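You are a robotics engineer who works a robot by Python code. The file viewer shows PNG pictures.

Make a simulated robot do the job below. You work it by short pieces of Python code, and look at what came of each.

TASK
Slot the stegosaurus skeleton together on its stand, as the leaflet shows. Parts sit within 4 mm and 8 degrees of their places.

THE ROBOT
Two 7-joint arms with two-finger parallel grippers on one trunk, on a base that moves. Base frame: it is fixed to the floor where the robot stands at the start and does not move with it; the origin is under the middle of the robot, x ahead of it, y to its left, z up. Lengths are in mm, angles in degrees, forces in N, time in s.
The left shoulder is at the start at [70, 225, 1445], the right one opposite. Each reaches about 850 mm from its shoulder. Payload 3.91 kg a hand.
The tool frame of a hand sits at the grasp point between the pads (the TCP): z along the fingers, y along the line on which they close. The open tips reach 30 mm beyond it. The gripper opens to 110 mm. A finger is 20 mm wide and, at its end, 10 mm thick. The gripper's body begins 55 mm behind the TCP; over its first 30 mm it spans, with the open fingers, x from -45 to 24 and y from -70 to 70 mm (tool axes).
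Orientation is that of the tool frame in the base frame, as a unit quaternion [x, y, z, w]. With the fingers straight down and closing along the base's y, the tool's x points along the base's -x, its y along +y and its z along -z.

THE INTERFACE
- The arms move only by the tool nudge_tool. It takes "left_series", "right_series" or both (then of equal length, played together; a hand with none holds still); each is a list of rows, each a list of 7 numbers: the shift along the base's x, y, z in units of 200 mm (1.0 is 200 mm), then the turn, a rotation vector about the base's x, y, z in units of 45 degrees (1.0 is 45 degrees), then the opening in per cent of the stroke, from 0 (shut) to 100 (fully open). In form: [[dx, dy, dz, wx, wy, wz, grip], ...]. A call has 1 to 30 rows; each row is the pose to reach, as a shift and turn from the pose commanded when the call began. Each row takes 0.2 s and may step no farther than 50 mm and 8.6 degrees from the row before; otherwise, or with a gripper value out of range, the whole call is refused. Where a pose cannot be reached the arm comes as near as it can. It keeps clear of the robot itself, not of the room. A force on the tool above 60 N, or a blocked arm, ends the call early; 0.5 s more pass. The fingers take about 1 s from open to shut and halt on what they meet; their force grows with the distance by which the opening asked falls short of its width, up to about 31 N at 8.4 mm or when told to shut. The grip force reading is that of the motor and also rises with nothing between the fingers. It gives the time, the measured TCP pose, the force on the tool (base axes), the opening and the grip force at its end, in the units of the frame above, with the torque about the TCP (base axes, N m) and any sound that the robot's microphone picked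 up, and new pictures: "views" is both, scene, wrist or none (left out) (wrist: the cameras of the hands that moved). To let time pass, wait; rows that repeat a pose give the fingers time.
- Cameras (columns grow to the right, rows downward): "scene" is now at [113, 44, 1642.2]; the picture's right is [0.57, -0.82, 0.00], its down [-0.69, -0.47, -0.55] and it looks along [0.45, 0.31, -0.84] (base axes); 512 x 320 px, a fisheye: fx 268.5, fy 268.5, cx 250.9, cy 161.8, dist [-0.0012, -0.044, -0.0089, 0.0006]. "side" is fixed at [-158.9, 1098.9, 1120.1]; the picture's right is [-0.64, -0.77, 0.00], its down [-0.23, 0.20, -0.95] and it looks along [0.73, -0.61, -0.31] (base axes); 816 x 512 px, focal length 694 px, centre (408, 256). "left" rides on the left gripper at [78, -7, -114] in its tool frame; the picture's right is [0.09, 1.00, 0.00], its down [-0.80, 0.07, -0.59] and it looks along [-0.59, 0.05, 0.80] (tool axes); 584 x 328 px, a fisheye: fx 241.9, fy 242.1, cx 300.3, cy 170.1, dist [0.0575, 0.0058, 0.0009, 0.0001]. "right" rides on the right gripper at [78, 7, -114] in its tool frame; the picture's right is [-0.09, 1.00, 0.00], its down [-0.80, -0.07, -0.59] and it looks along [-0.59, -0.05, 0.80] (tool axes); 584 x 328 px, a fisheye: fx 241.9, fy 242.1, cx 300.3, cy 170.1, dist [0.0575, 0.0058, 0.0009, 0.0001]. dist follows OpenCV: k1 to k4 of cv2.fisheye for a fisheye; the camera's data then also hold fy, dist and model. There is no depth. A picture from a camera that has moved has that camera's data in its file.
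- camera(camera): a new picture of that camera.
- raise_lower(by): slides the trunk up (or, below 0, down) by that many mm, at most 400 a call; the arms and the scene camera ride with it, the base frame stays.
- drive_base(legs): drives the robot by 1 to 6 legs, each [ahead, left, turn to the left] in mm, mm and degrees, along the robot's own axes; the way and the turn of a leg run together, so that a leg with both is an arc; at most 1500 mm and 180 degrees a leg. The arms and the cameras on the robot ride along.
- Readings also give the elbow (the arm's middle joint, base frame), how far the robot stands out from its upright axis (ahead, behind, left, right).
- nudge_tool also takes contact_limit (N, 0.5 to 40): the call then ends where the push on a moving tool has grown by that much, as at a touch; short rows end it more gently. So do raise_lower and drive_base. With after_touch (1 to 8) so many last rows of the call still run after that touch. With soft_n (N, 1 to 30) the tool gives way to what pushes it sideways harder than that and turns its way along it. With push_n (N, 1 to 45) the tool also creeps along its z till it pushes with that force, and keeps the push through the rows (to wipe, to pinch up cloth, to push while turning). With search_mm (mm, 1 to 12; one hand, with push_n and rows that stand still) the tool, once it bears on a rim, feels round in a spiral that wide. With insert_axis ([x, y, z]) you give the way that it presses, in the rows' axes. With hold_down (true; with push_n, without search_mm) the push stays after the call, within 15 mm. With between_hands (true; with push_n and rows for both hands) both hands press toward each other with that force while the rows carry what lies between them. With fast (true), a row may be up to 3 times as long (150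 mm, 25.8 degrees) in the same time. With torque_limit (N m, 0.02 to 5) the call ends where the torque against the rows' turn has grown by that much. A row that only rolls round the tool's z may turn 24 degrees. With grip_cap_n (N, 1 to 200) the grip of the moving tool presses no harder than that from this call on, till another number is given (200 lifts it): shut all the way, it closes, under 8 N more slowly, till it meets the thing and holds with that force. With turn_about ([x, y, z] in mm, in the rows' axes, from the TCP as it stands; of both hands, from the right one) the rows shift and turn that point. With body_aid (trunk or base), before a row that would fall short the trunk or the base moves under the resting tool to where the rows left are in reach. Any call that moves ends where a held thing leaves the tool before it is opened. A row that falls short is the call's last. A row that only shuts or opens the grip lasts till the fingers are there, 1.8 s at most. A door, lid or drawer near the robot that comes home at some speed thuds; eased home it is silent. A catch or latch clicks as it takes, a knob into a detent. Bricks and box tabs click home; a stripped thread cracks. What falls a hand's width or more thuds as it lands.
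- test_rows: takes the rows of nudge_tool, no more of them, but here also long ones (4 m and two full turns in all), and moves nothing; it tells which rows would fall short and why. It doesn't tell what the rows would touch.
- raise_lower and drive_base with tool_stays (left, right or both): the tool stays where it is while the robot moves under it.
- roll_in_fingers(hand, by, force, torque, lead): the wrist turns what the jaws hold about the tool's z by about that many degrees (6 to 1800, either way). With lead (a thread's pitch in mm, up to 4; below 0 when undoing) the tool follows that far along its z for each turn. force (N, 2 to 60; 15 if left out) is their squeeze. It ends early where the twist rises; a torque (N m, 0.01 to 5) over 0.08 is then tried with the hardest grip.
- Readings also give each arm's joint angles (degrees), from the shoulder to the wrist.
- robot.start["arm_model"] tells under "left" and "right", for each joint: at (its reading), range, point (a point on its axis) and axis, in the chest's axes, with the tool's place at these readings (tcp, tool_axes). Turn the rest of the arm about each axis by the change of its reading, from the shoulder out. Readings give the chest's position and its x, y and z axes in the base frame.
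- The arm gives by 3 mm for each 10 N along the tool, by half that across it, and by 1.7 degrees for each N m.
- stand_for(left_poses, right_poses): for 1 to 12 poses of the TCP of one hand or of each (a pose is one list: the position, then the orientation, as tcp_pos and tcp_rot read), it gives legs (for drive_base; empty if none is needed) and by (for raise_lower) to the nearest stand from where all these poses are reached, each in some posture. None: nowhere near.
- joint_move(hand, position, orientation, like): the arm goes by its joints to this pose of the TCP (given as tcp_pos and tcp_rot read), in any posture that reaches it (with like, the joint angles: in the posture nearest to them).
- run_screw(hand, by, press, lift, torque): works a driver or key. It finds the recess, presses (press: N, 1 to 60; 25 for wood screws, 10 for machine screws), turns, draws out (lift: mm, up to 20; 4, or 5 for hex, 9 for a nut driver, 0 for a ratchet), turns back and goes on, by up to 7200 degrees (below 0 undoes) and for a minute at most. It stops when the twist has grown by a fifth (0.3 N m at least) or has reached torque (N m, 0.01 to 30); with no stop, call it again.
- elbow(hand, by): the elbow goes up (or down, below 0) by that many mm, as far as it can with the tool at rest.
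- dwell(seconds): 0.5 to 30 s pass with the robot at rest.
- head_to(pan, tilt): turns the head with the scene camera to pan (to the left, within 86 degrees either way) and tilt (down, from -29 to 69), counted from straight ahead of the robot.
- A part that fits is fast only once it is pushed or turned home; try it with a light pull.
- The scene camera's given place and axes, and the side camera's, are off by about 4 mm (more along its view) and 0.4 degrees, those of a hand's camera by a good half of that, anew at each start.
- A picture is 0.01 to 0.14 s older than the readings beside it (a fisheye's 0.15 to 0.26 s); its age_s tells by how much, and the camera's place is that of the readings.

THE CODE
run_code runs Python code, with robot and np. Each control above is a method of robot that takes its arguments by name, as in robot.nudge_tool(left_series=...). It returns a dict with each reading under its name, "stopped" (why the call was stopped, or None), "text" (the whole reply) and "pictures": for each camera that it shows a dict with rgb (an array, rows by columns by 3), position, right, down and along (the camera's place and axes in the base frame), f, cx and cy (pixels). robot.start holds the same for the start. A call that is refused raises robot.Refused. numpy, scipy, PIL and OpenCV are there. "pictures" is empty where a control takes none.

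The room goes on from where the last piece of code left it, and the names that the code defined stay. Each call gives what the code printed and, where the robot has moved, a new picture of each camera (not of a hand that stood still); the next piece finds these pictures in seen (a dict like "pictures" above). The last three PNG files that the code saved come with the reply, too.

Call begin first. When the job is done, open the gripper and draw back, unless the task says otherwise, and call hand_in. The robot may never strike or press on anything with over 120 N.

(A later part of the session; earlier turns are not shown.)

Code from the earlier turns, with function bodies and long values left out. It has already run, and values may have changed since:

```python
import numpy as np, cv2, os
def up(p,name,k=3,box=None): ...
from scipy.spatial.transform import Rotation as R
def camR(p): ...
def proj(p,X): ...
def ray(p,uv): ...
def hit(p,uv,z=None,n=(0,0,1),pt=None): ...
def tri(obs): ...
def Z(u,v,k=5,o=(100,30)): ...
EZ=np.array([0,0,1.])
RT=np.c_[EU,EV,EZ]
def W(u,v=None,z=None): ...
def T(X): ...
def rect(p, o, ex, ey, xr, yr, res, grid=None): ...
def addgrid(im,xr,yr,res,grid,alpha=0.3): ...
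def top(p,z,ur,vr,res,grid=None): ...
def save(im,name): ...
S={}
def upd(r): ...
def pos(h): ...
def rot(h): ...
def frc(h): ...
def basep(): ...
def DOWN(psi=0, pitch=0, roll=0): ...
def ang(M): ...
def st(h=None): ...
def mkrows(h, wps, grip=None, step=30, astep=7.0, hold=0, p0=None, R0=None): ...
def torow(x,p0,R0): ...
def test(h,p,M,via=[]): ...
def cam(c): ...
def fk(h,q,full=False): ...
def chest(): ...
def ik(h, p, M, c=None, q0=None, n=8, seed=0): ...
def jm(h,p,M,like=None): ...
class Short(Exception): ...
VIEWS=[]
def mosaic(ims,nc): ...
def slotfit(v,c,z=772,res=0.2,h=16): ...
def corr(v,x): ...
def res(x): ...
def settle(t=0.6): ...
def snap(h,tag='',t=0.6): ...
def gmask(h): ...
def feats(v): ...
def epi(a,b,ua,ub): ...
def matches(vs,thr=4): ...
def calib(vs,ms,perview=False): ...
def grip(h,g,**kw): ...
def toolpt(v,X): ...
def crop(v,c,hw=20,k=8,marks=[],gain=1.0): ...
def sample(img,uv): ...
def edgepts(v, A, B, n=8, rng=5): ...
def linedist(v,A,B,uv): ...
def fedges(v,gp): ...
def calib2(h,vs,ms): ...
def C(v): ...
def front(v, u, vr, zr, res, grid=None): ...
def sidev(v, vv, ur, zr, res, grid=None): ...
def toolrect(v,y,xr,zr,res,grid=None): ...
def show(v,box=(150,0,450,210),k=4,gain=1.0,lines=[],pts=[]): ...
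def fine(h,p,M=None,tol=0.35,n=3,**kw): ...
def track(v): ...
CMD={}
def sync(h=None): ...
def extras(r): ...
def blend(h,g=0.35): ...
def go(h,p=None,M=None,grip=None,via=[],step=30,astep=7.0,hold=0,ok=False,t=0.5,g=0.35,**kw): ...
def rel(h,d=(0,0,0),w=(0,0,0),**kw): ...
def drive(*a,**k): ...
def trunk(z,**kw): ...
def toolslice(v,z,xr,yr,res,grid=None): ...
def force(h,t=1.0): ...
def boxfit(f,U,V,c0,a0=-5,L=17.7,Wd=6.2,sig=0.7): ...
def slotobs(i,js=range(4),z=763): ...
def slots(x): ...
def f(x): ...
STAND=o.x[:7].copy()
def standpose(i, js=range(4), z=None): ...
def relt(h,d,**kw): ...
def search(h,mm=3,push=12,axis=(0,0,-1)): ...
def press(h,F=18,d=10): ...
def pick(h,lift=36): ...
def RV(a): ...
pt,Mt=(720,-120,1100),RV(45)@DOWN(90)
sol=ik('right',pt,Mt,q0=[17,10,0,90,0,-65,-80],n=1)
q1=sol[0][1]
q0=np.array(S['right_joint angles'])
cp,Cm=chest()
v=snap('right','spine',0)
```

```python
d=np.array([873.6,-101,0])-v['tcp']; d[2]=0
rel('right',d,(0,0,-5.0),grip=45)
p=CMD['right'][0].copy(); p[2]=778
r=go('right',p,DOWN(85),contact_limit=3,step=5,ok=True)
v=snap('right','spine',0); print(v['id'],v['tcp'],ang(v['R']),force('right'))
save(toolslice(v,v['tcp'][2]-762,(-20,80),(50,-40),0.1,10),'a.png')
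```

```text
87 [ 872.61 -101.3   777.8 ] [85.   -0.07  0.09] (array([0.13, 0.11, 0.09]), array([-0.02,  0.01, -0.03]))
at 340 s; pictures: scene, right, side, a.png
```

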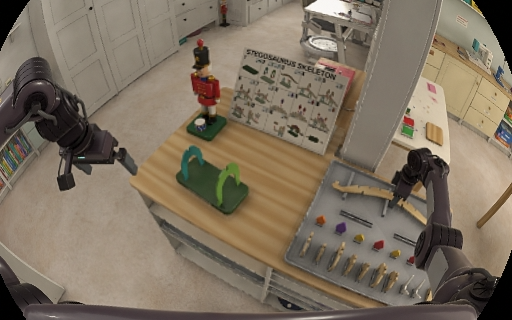

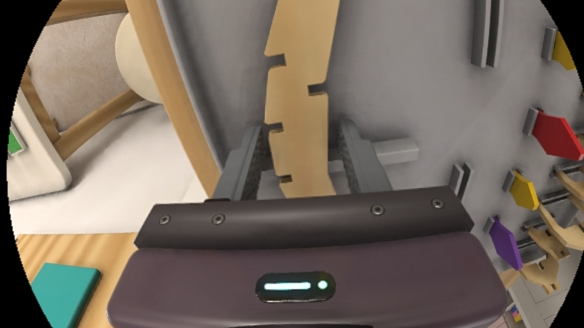

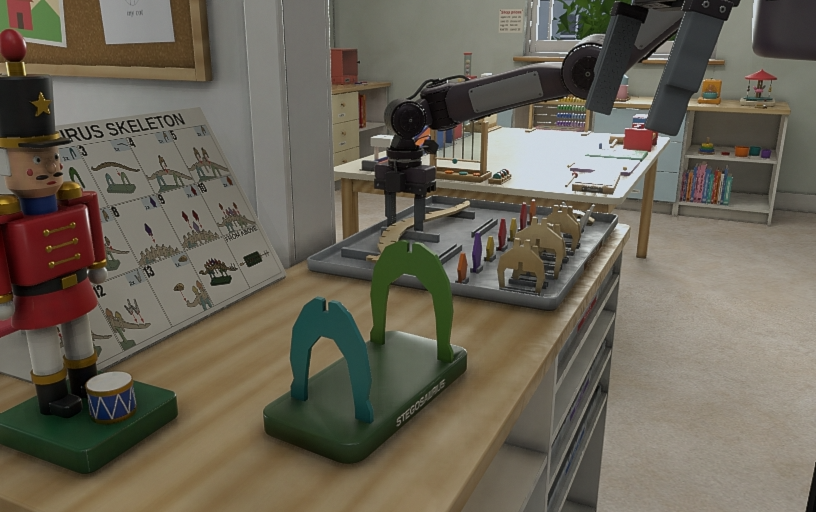

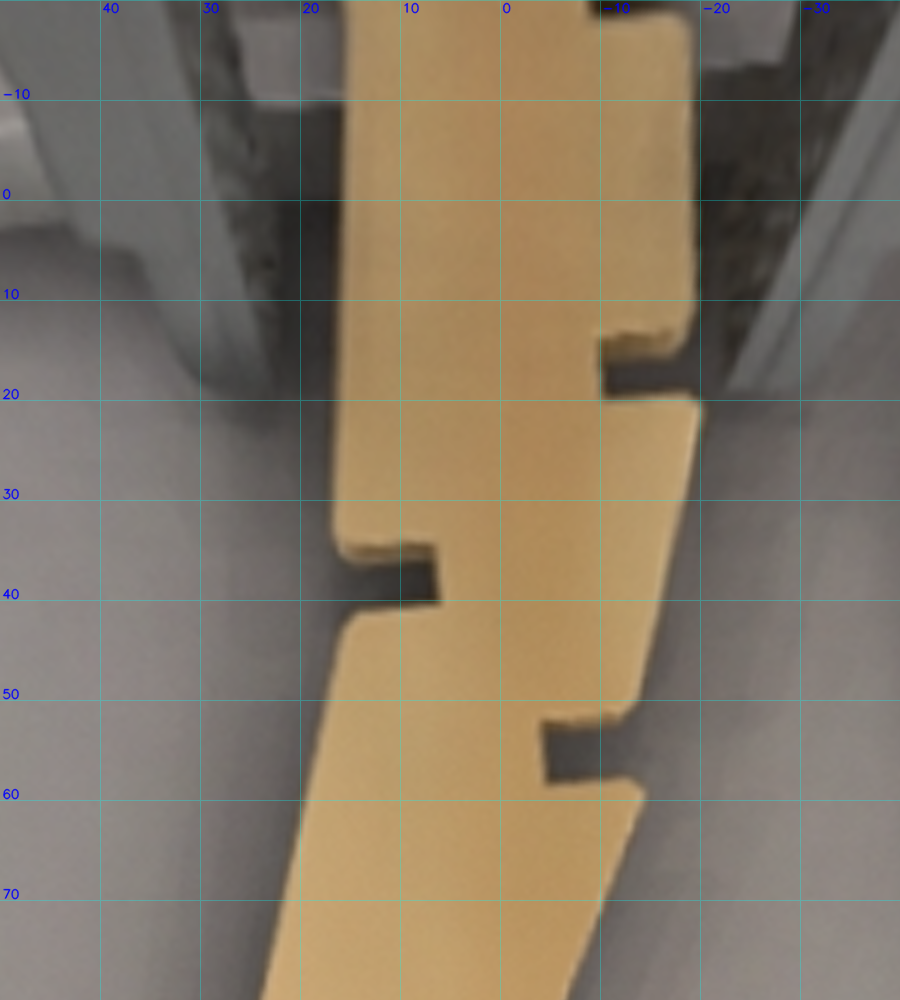

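```python
relt('right',(0,-1.8,0))
grip('right',37); grip('right',0); print(S['right_grip_width'],S['right_grip_force'],force('right'))
v1=snap('right','spine',0)
rel('right',(0,0,10),step=2.5); print(force('right'))
rel('right',(0,0,30),step=6); print(force('right'))
v2=snap('right','spine',0); print(v1['id'],v2['id'],S['right_grip_width'])
save(mosaic([toolslice(u,15.8,(-20,80),(40,-40),0.12,10) for u in(v1,v2)],2),'a.png')
```

```text
34.4 30.9 (array([ 0.48, -0.2 ,  0.45]), array([-0.04, -0.05,  0.03]))
(array([-0.04,  0.07, -0.27]), array([ 0.02,  0.  , -0.01]))
(array([-0.11,  0.1 , -0.57]), array([-0.01, -0.  , -0.02]))
88 89 34.4
at 350 s; pictures: scene, right, side, a.png
```

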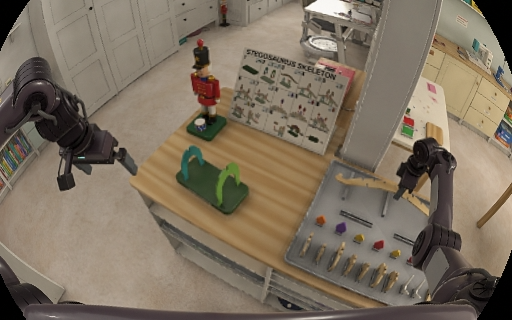

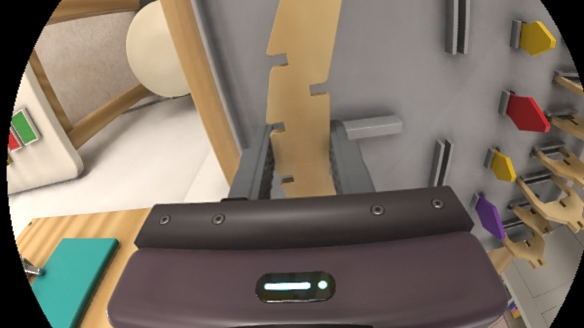

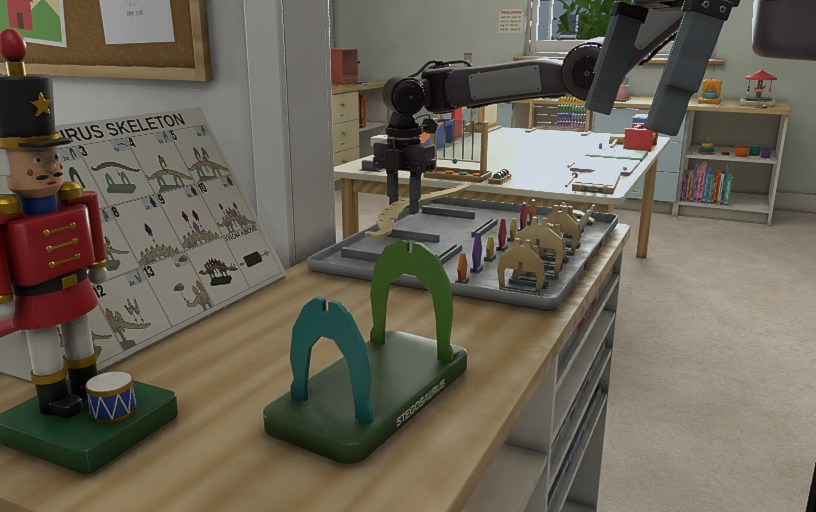

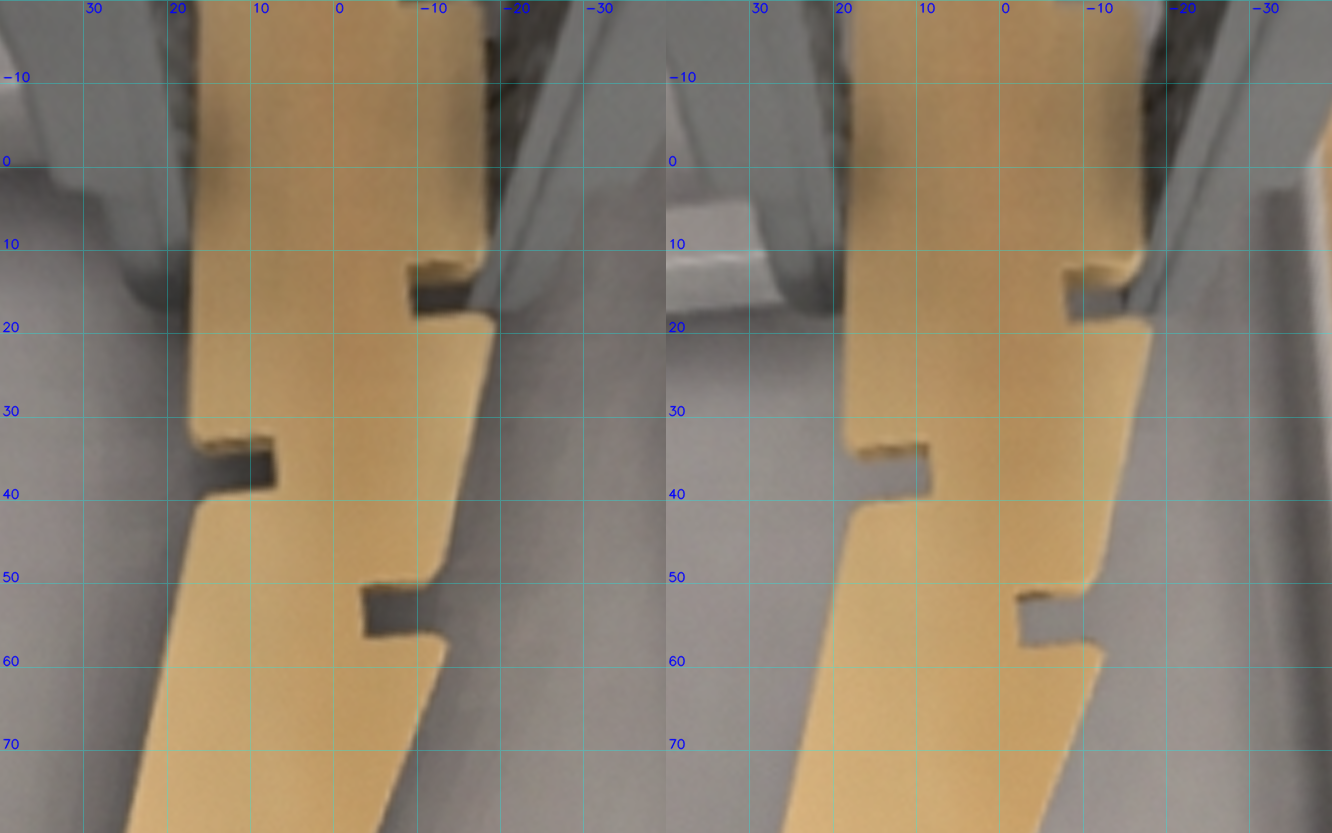

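```python
MOUNT={}
for h in('left','right'):
    vs=[v for v in VIEWS if v.get('hand')==h and v['id' if 'id' in v else 'tag']!='stand' and 'id' in v]
    t_=np.median([(T(v['position'])-v['tcp'])@v['R'] for v in vs],0); Rm=R.from_matrix([camR(v)@RT@v['R'] for v in vs]).mean().as_matrix()
    MOUNT[h]=(t_,Rm); print(h,t_,len(vs))
def fixv(v):
    t_,Rm=MOUNT[v['hand']]; v['R']=(camR(v)@RT).T@Rm; v['tcp']=T(v['position'])-v['R']@t_
for v in VIEWS:
    if v.get('hand') in MOUNT: fixv(v)
def snap(h,tag='',t=0):
    if t: settle(t)
    r=robot.camera(camera=h); p=dict(r['pictures'][h]); p['hand']=h; p['tag']=tag
    if h in('left','right'): fixv(p); p['grip']=S[h+'_grip_width']
    else: p['tcp']=pos('right'); p['R']=rot('right')
    p['base']=basep(); p['id']=len(VIEWS)
    VIEWS.append(p); return p
Mg=DOWN(85)
go('right',(850,-101,890),Mg,step=12)
print(test('right',(780,-101,960),RV(90)@Mg,via=[((820,-101,930),RV(40)@Mg)]))
```

```text
left [  77.04   -6.79 -114.02] 5
right [  77.33    7.02 -113.69] 65
every row is in reach
at 352 s; pictures: scene, right, side
```

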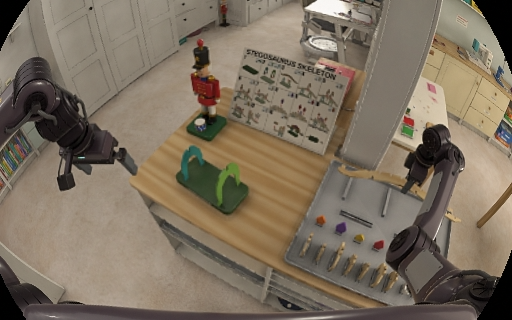

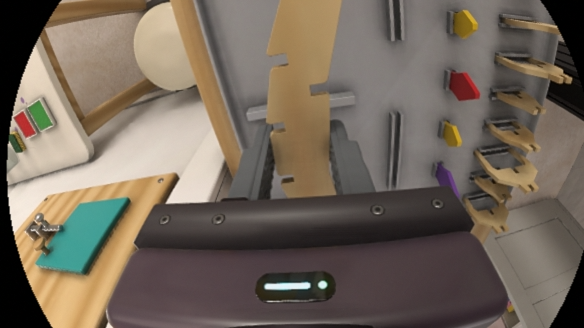

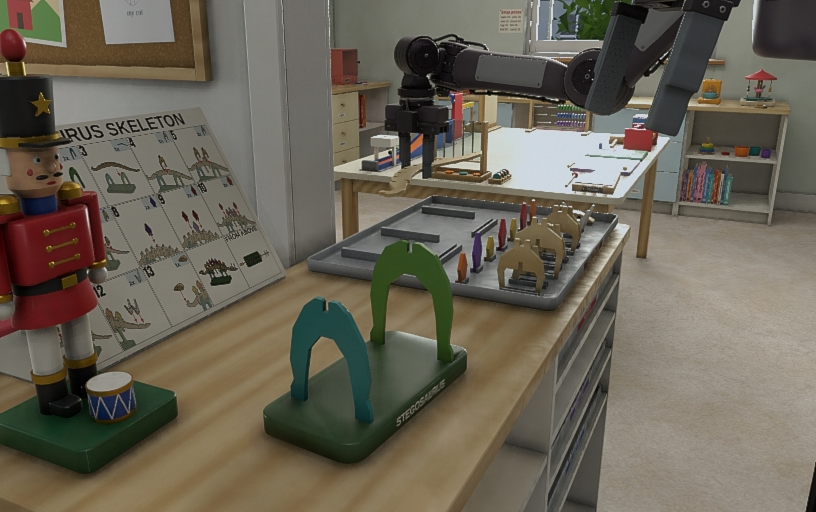

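```python
r=upd(robot.raise_lower(by=100)); settle(); sync()
print(test('right',(790,-101,1030),RV(90)@Mg,via=[((825,-101,1010),RV(40)@Mg)]))
go('right',(790,-101,1030),RV(90)@Mg,via=[((825,-101,1010),RV(40)@Mg)],step=12,astep=4); st()
v3=snap('right','spine')
save(mosaic([toolslice(u,15.8,(-20,80),(40,-40),0.15,10) for u in(v2,v3)],2),'a.png')
```

```text
every row is in reach
left pos [ 382.62  535.84 1185.  ] ang [29.89 14.6  -0.29] F [-0.61 -0.6  -0.2 ] grip 110.0 0.0 q [121.0, 71.9, -109.2, 123.2, -84.0, 2.2, 140.7] elb [  45.43  576.68 1420.7 ]
right pos [ 788.39  -99.88 1030.7 ] ang [ -3.34  93.56 -85.18] F [ 0.22  0.01 -0.4 ] grip 34.4 31.1 q [-22.9, 38.6, -14.8, 101.4, 52.5, -9.2, -50.3] elb [ 346.88 -297.36 1144.8 ]
base [146.84  62.23  29.4 ] chest z 1368.8 stopped None
at 360 s; pictures: scene, right, left, side, a.png
```

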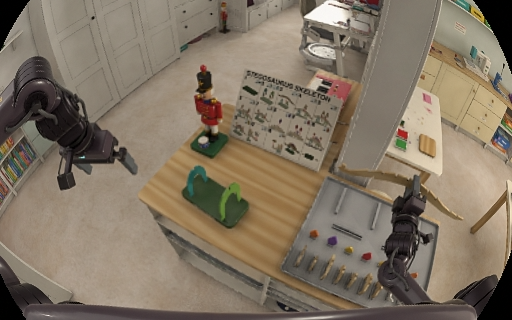

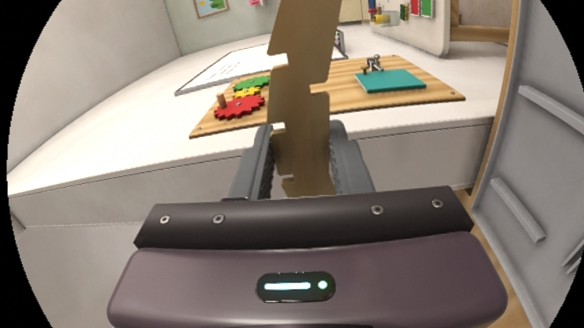

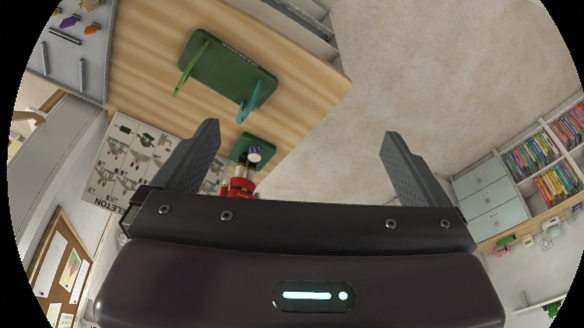

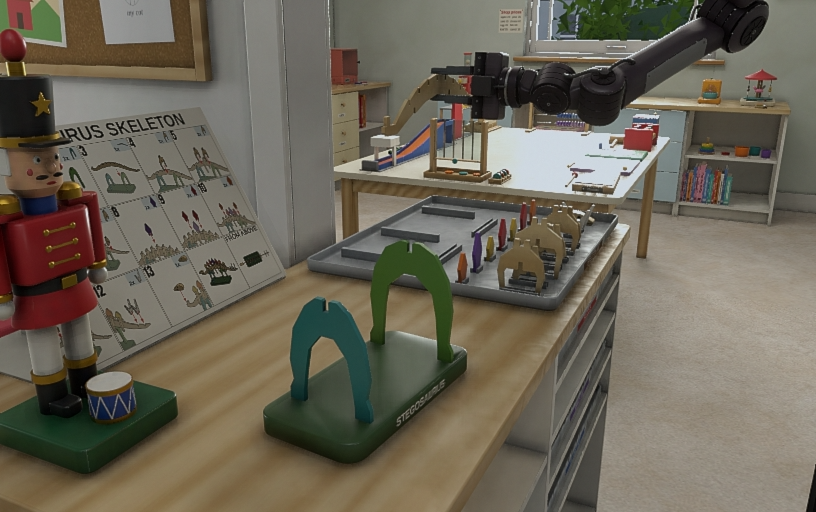

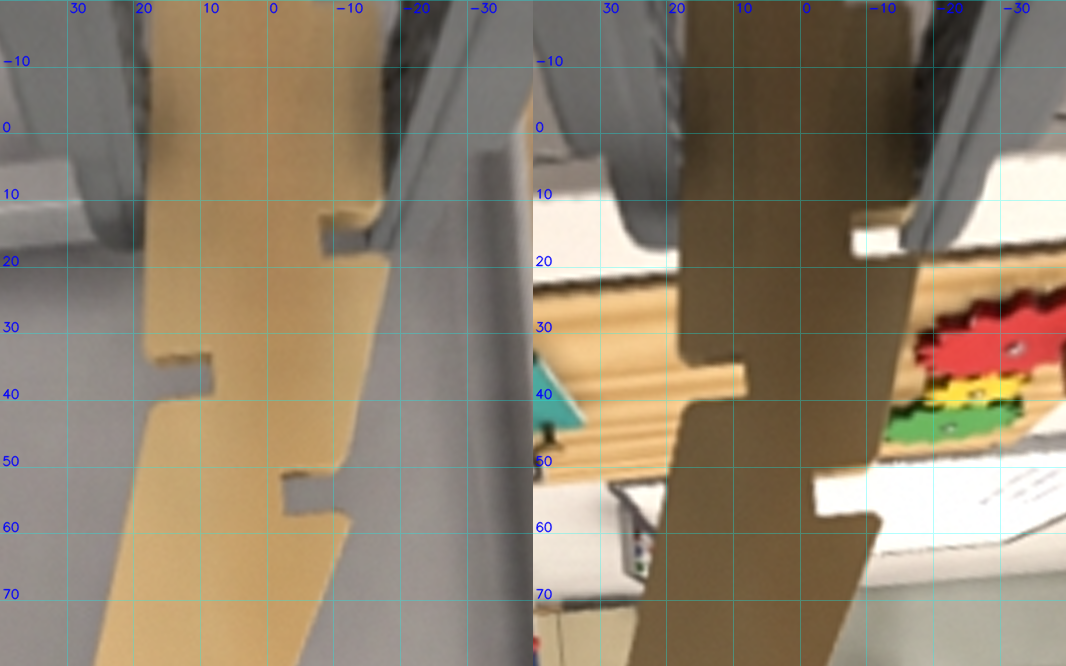

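```python
def RZ(a): return R.from_euler('z',a,degrees=True).as_matrix()
b=basep(); pt=np.r_[b[:2],0]+RZ(b[2])@np.array([569,-202,0]); pt[2]=1040
Mt=RZ(b[2]-5.74)@RV(90)@Mg
print(test('right',pt,Mt))
go('right',pt,Mt,step=15,astep=4)
drive(40,100,b[2]); drive(40,100,0); st('right')
drive(40,640,0); st()
```

```text
every row is in reach
right pos [ 608.35 -105.57 1040.4 ] ang [ -4.5   88.12 -85.21] F [ 0.7   0.34 -0.3 ] grip 33.9 31.0 q [-2.8, 23.8, -35.1, 99.0, 42.0, -6.5, -67.2] elb [ 108.87 -239.29 1086.  ]
base [ 40.44 103.25  -0.4 ] chest z 1368.2 stopped None
left pos [ 486.69  941.35 1185.5 ] ang [-0.63 14.65 -0.19] F [ 0.11 -0.49  0.8 ] grip 110.0 0.2 q [121.0, 72.1, -109.2, 123.2, -84.1, 2.2, 140.7] elb [ 217.63 1147.77 1418.4 ]
right pos [ 610.59  438.47 1040.2 ] ang [ -3.62  86.89 -85.08] F [-0.67 -0.02 -0.5 ] grip 33.9 31.5 q [-2.8, 23.8, -35.1, 99.0, 42.0, -6.5, -67.2] elb [ 111.26  311.29 1087.5 ]
base [ 44.41 646.49  -0.7 ] chest z 1368.0 stopped None
at 375 s; pictures: scene, right, left, side
```

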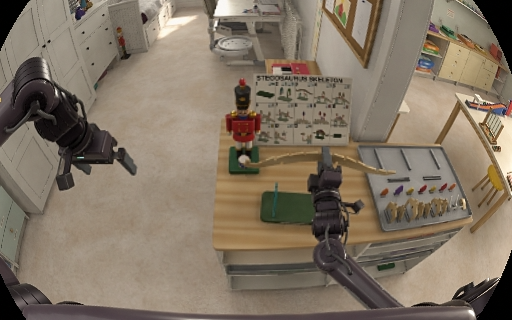

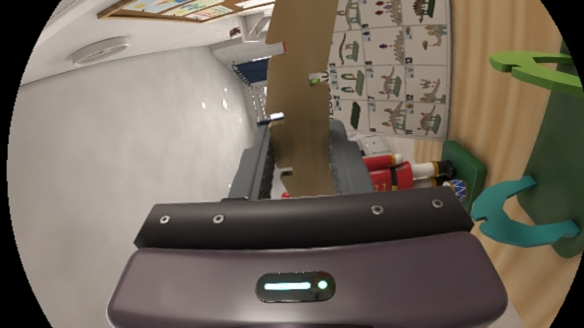

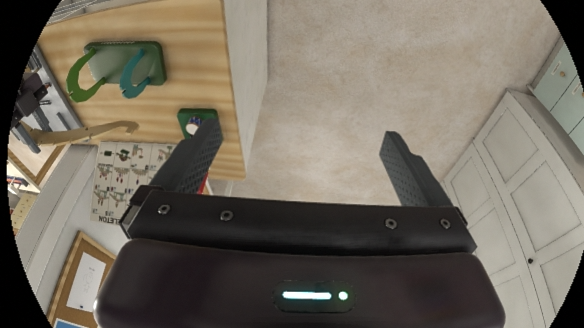

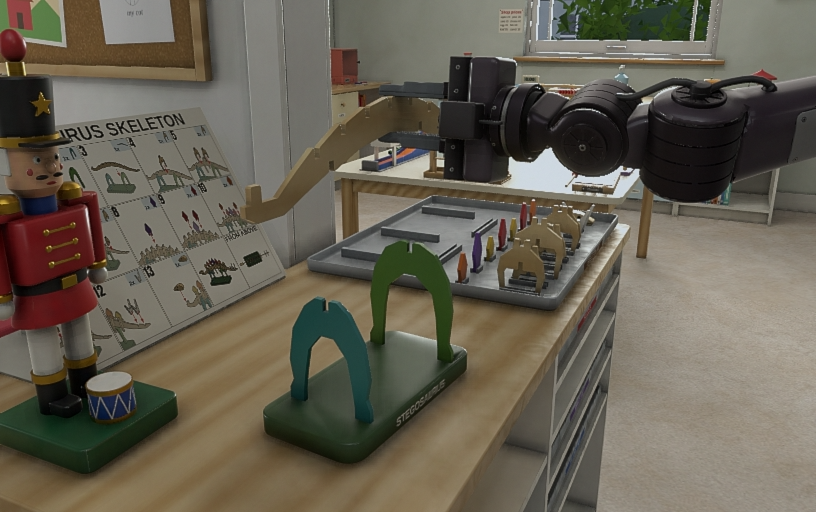

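```python
drive(85,640,0,tool_stays='right')
Mp=RZ(-5.74)@RV(90)@Mg
go('right',(611,444,945),Mp,step=10); st('right')
v4=snap('right','spine')
save(mosaic([toolslice(u,15.8,(-20,80),(40,-40),0.15,10) for u in(v3,v4)],2),'a.png')
Ml=DOWN(-95.74,35)
print(test('left',(652,610,1010),Ml,via=[((620,760,1130),DOWN(-60,25))]))
```

```text
right pos [610.55 443.66 947.1 ] ang [ -4.98  89.23 -85.17] F [ 0.36  0.06 -0.3 ] grip 33.9 31.0 q [-6.4, 19.0, -37.9, 85.0, 45.0, 8.0, -62.0] elb [ 133.07  328.56 1082.  ]
base [ 83.48 638.1   -0.5 ] chest z 1368.8 stopped None
every row is in reach
at 380 s; pictures: scene, right, left, side, a.png
```

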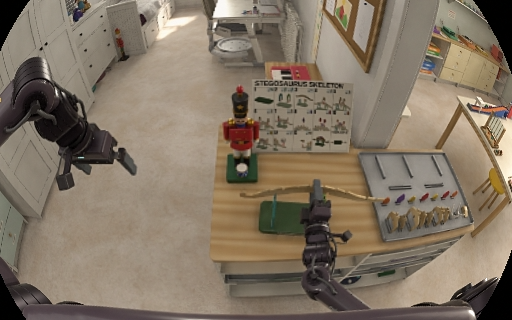

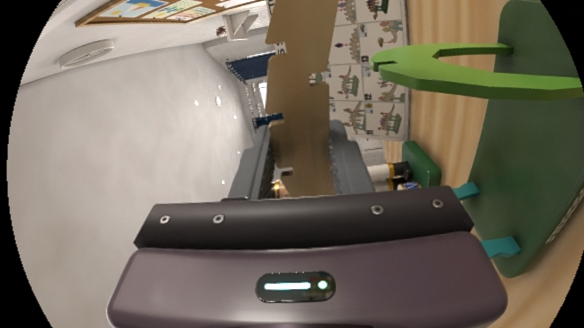

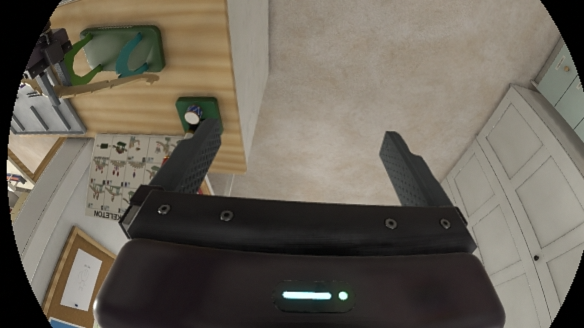

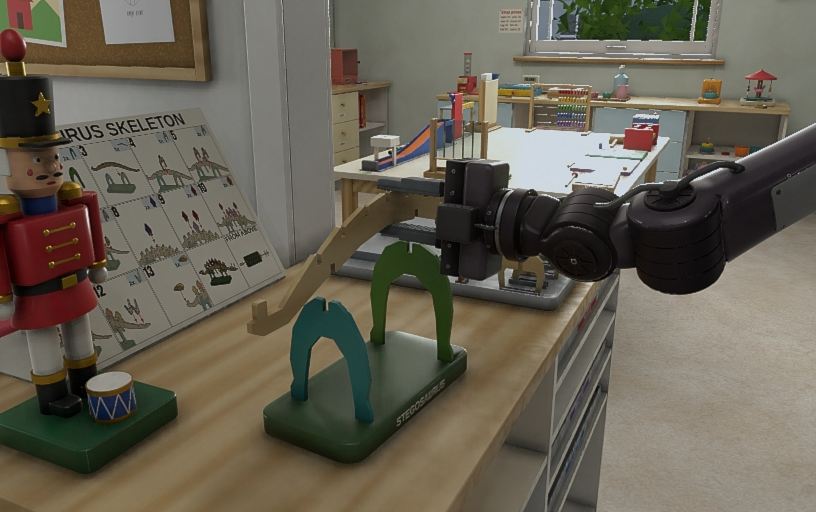

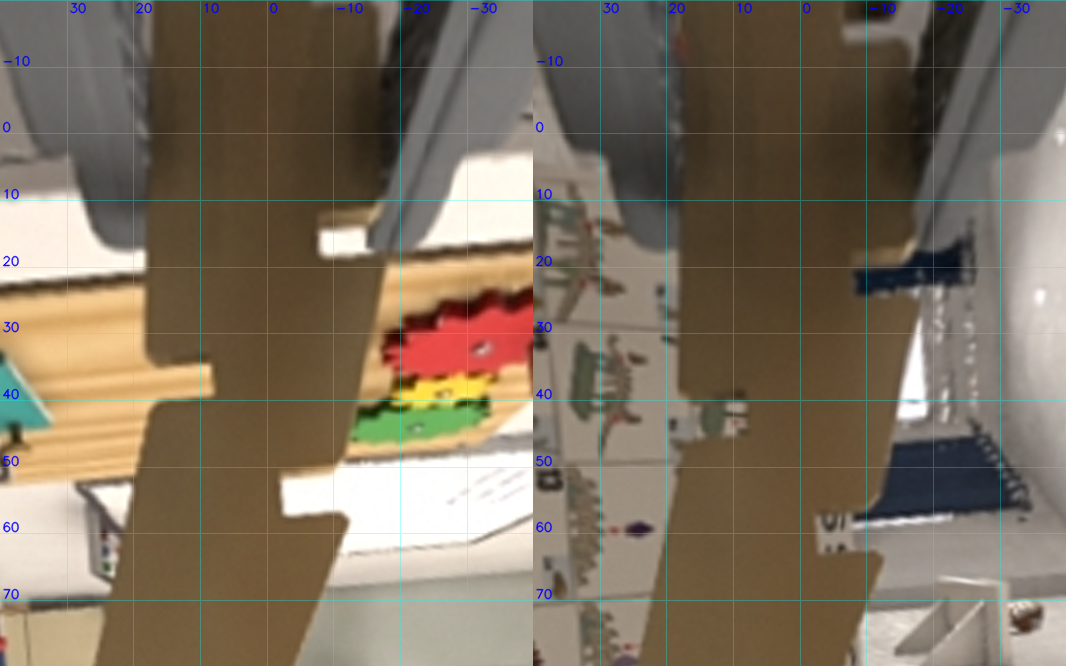

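```python
go('left',(652,610,1010),Ml,via=[((620,760,1130),DOWN(-60,25))]); st('left')
SA=-5.74; SU=RZ(SA)[:,0]; SV=RZ(SA)[:,1]; SC=np.array([STAND[0],STAND[1],0.])
def SP(a,s_,z): return SC+a*SU+s_*SV+np.array([0,0,z])     # stand frame -> table frame
def toS(X): X=np.array(X,float)-SC; return np.array([X@SU,X@SV,X[2]])
def sface(v,a,sr,zr,res,grid=None): return rect(C(v),W(SP(a,0,0)),W(SV),EZ,(max(sr),min(sr)),(max(zr),min(zr)),res,grid)
def scross(v,s_,ar,zr,res,grid=None): return rect(C(v),W(SP(0,s_,0)),W(SU),EZ,(max(ar),min(ar)),(max(zr),min(zr)),res,grid)
def stop_(v,z,ar,sr,res,grid=None): return rect(C(v),W(SP(0,0,z)),W(SV),W(SU),(max(sr),min(sr)),(max(ar),min(ar)),res,grid)
vl_=snap('left','spine'); vr_=snap('right','spine'); print(toS(vr_['tcp']),toS(vl_['tcp']))
save(show(vl_,(230,0,370,200),5,1.2),'a.png')
save(sface(vr_,-3,(-110,-40),(865,965),0.1,10),'b.png')
```

```text
left pos [ 653.52  609.59 1010.4 ] ang [-95.78  35.11  -0.1 ] F [ 0.08 -1.03  1.  ] grip 110.0 0.0 q [88.8, 17.2, -116.6, 68.8, -34.3, 29.4, 58.8] elb [ 451.58  932.52 1355.6 ]
base [ 83.48 638.1   -0.5 ] chest z 1368.1 stopped None
[-18.09 -36.94 946.07] [   6.89  134.72 1011.39]
at 384 s; pictures: scene, left, side, a.png, b.png
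```

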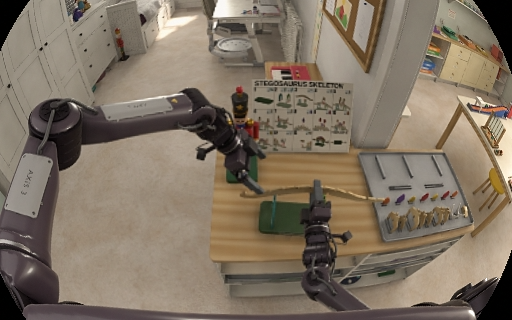

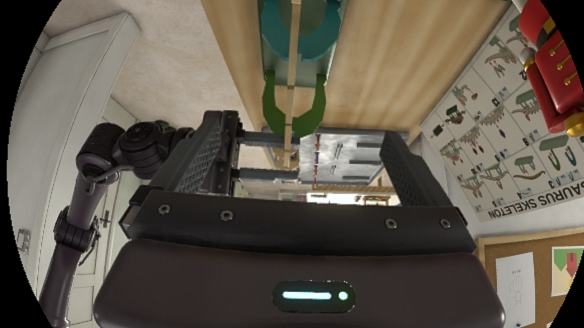

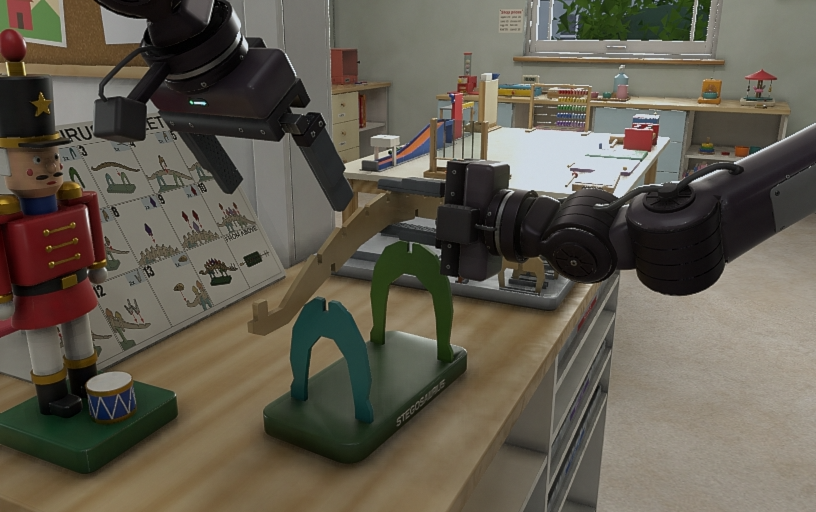

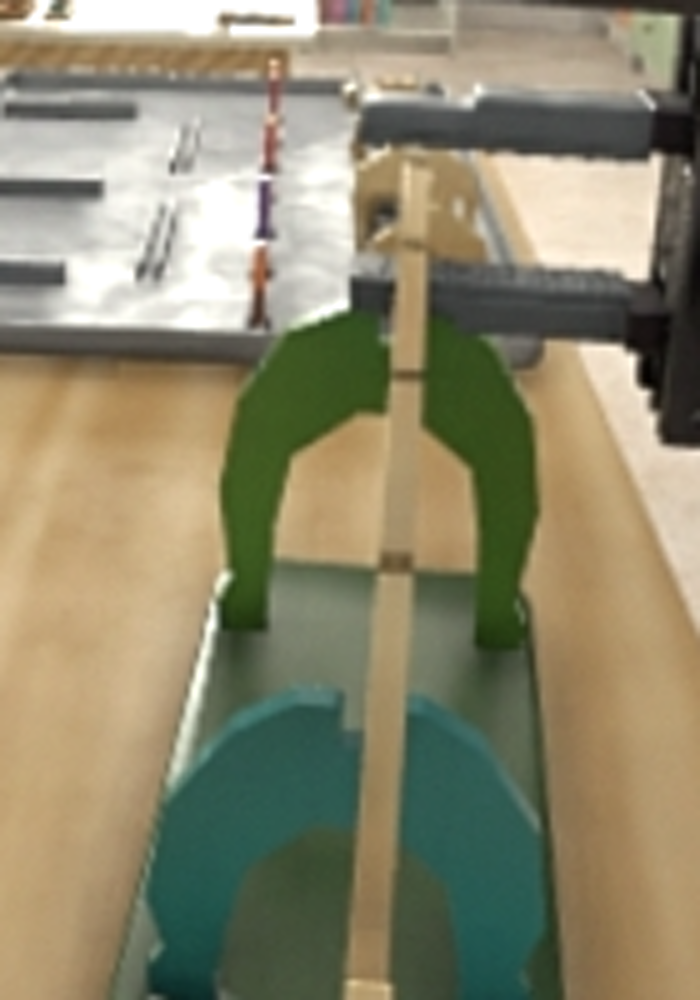

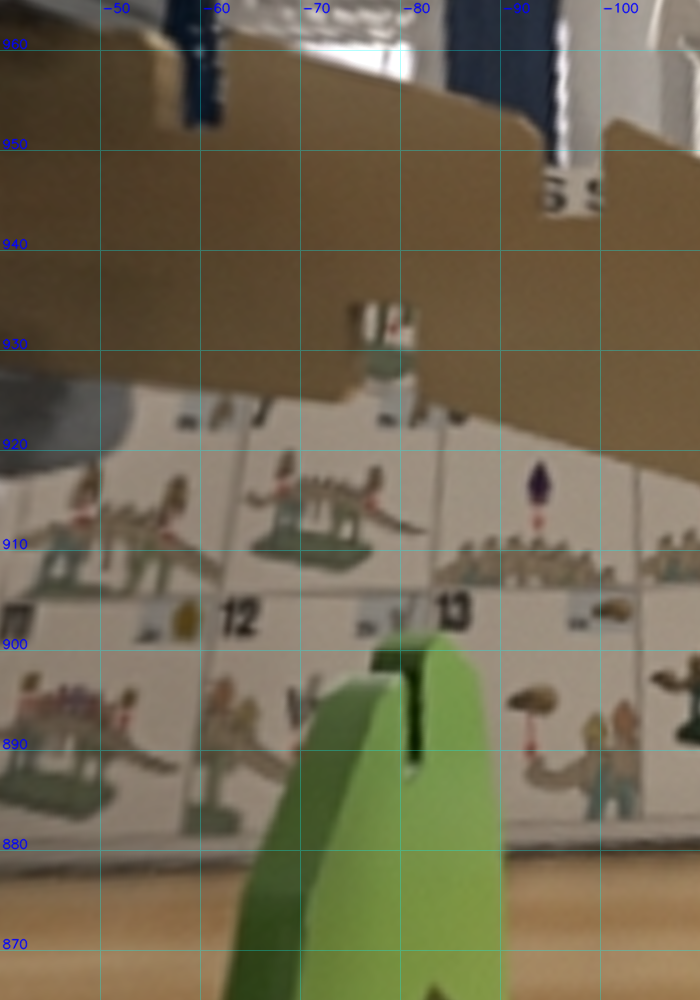

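```python
# spine outline in the stand frame when seated: s = s_tray+60, z = h_tray+Z0
TOPE=np.array([(124,825.7),(87,826),(40,859.5),(2,875),(-36,886),(-74,892.8),(-112,891),(-150,882),(-188,868),(-230,851),(-264,840.5),(-298,836.5),(-330,835)])
def sptop(s_,ds,dz): return np.interp(-(s_-ds),-TOPE[:,0],TOPE[:,1])+dz
def strip(v,ds,dz,sr=(-30,150),ar=(15,-15),res=0.12,sres=0.3):
    ss=np.arange(sr[0],sr[1],sres); aa=np.arange(ar[0],ar[1],-res); A,S_=np.meshgrid(aa,ss); Zz=sptop(S_,ds,dz)
    Pn=SC+A.reshape(-1,1)*SU+S_.reshape(-1,1)*SV+Zz.reshape(-1,1)*EZ
    uv=proj(C(v),W(Pn)).astype(np.float32).reshape(*A.shape,2); im=cv2.remap(v['rgb'],uv[...,0],uv[...,1],cv2.INTER_CUBIC)
    for a in range(-10,11,5):
        c=int(round((ar[0]-a)/res)); im[::4,c]=(0,255,255); cv2.putText(im,str(a),(c+2,12),0,.4,(0,0,255),1)
    return im
ds=-78.2+135.7; dz=934.5-863
save(mosaic([strip(vl_,ds,dz),scross(vl_,78.5,(-30,30),(830,890),0.1,5),scross(vl_,-72.5,(-30,30),(845,905),0.1,5)],3),'a.png')
```

```text
at 384 s; pictures: a.png
```

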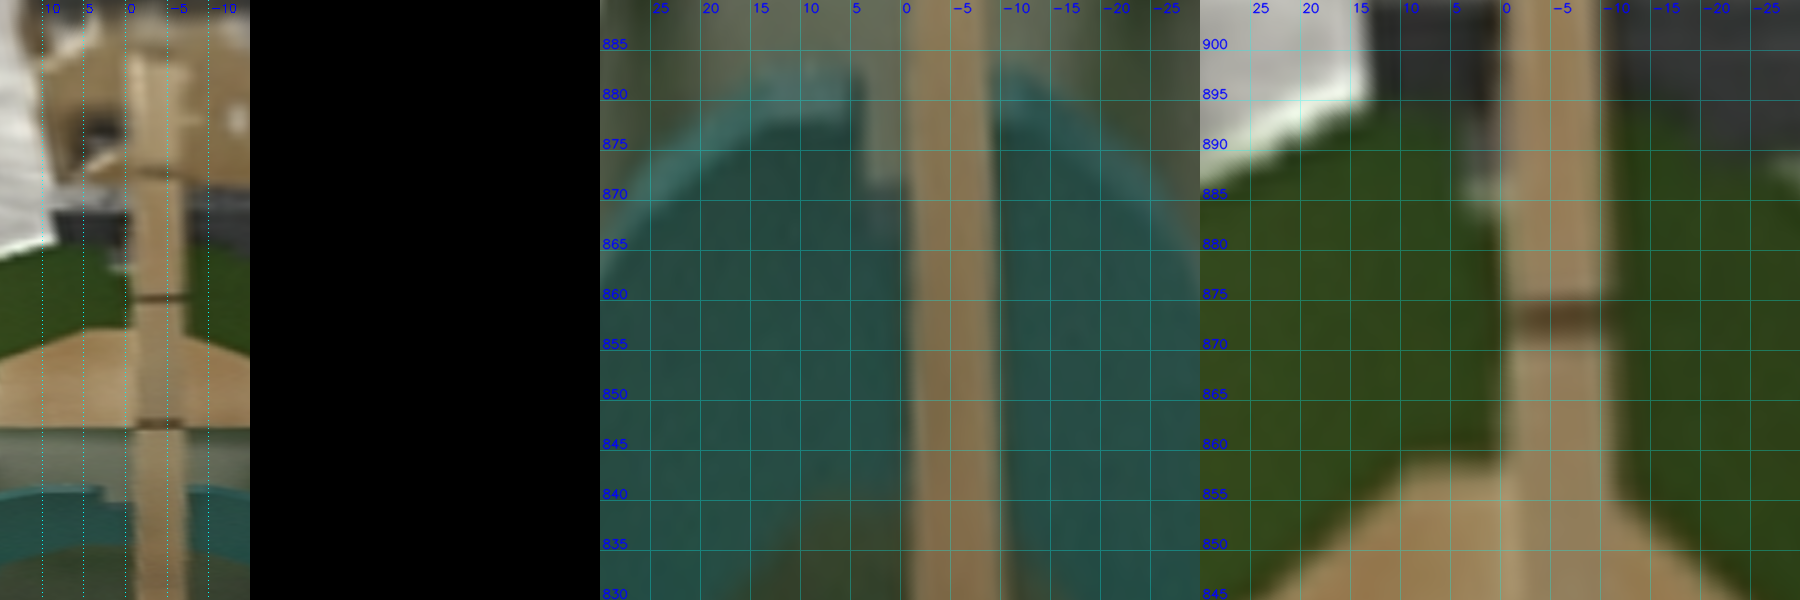

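```python
rel('right',SU*4.3-SV*1.0+EZ*-18,step=5,contact_limit=3)
vl_=snap('left','spine'); vr_=snap('right','spine'); sv=snap('side','spine'); print(toS(vr_['tcp']))
af=toS(vr_['tcp'])[0]+15.8
save(mosaic([strip(vl_,ds-1,dz-18),scross(vl_,78.5,(-20,20),(840,890),0.1,5),sface(vr_,af,(-100,-55),(875,930),0.1,5)],3),'a.png')
up(sv,'b.png',8,(285,200,445,330))
```

```text
[-14.19 -35.   925.59]
at 387 s; pictures: scene, right, side, a.png, b.png
```

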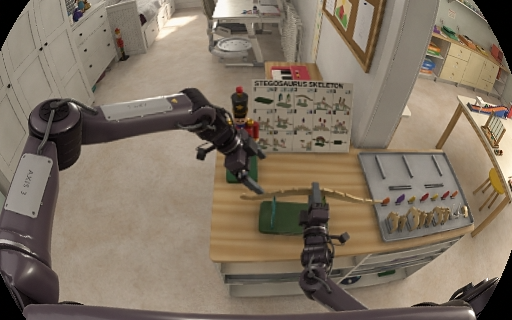

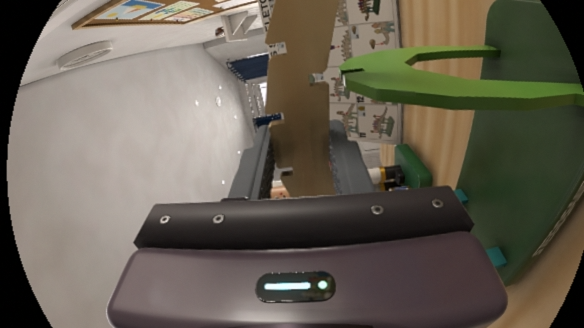

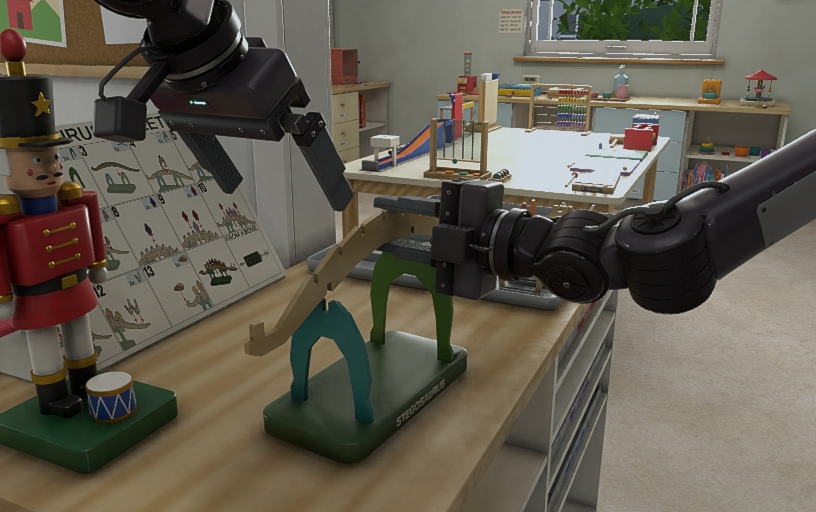

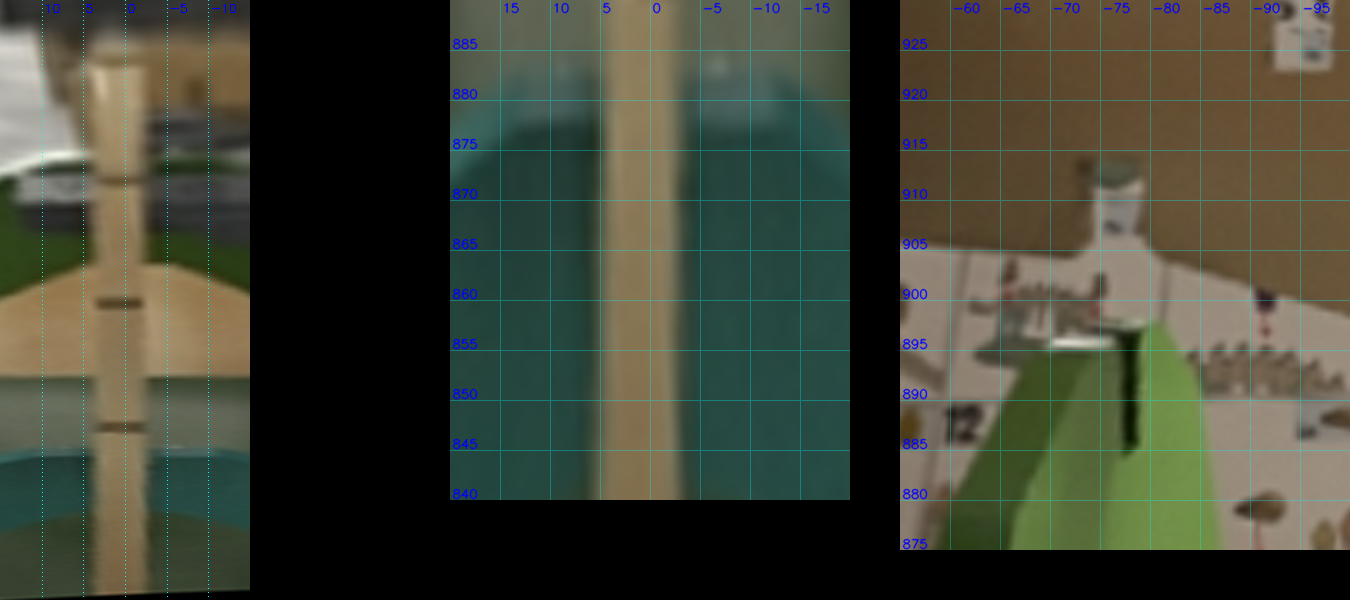

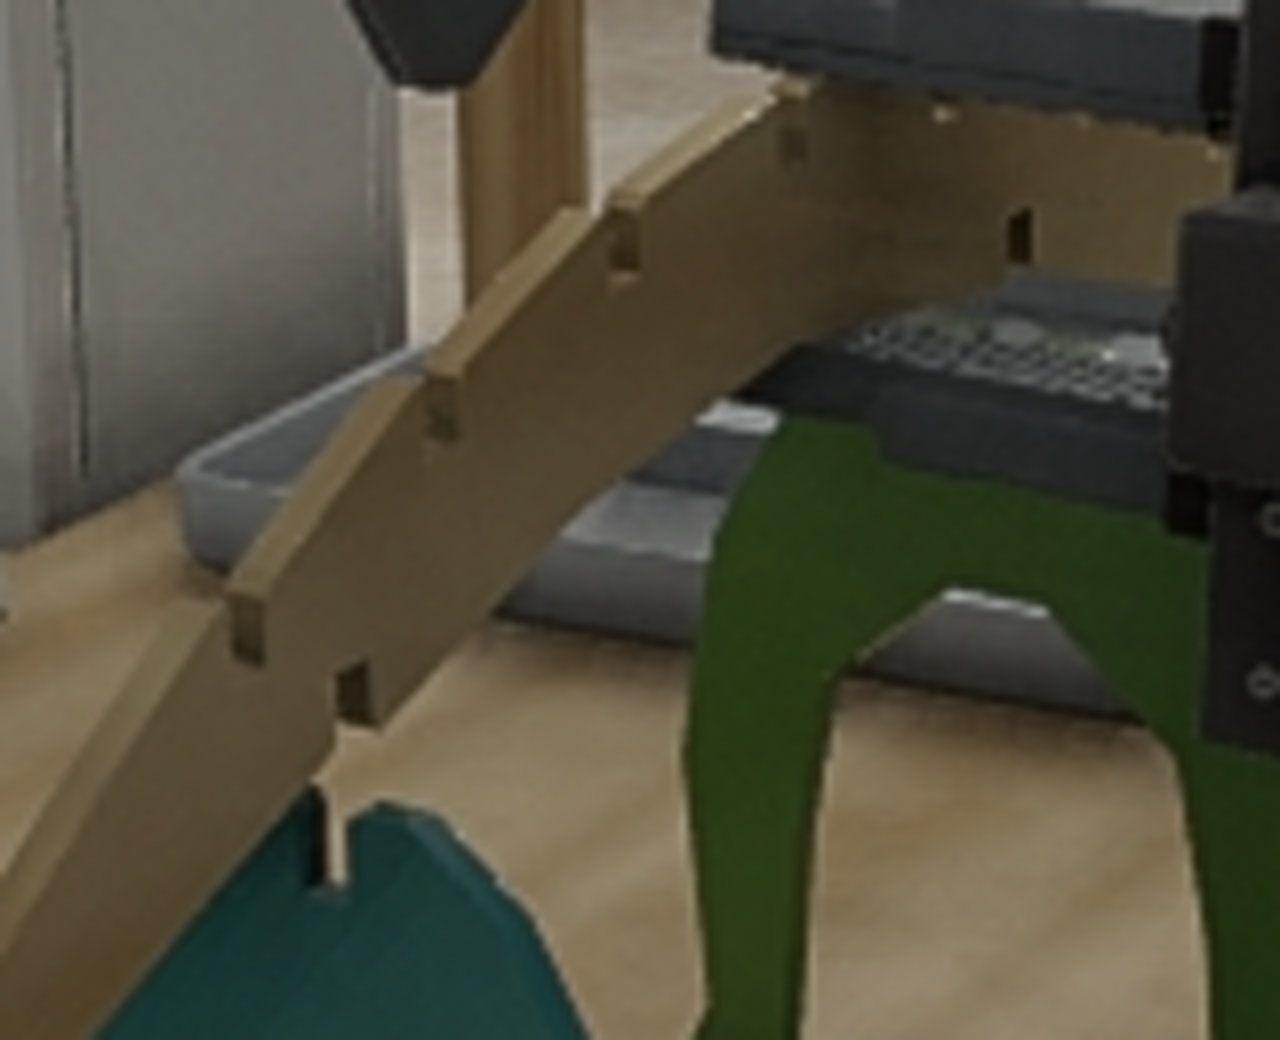

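```python
rel('right',SU*-0.3+SV*1.2,g=0)
z0=CMD['right'][0][2]
r=rel('right',(0,0,-33),step=1.5,contact_limit=4,ok=True,g=0); print(z0,pos('right'),force('right'))
vr_=snap('right','spine'); sv=snap('side','spine'); af=toS(vr_['tcp'])[0]+15.8
save(sface(vr_,af,(-100,-55),(865,920),0.1,5),'a.png')
up(sv,'b.png',8,(285,220,445,330))
```

```text
> ["stopped in row 16 (right hand): the force on the tool changed by as much as was asked; the commanded pose now lies on the row's line, as far along as the tool got"]
927.33975 [615.59 444.32 906.5 ] (array([-0.52,  0.26,  0.71]), array([-0.02, -0.05,  0.01]))
at 393 s; pictures: scene, right, side, a.png, b.png
```

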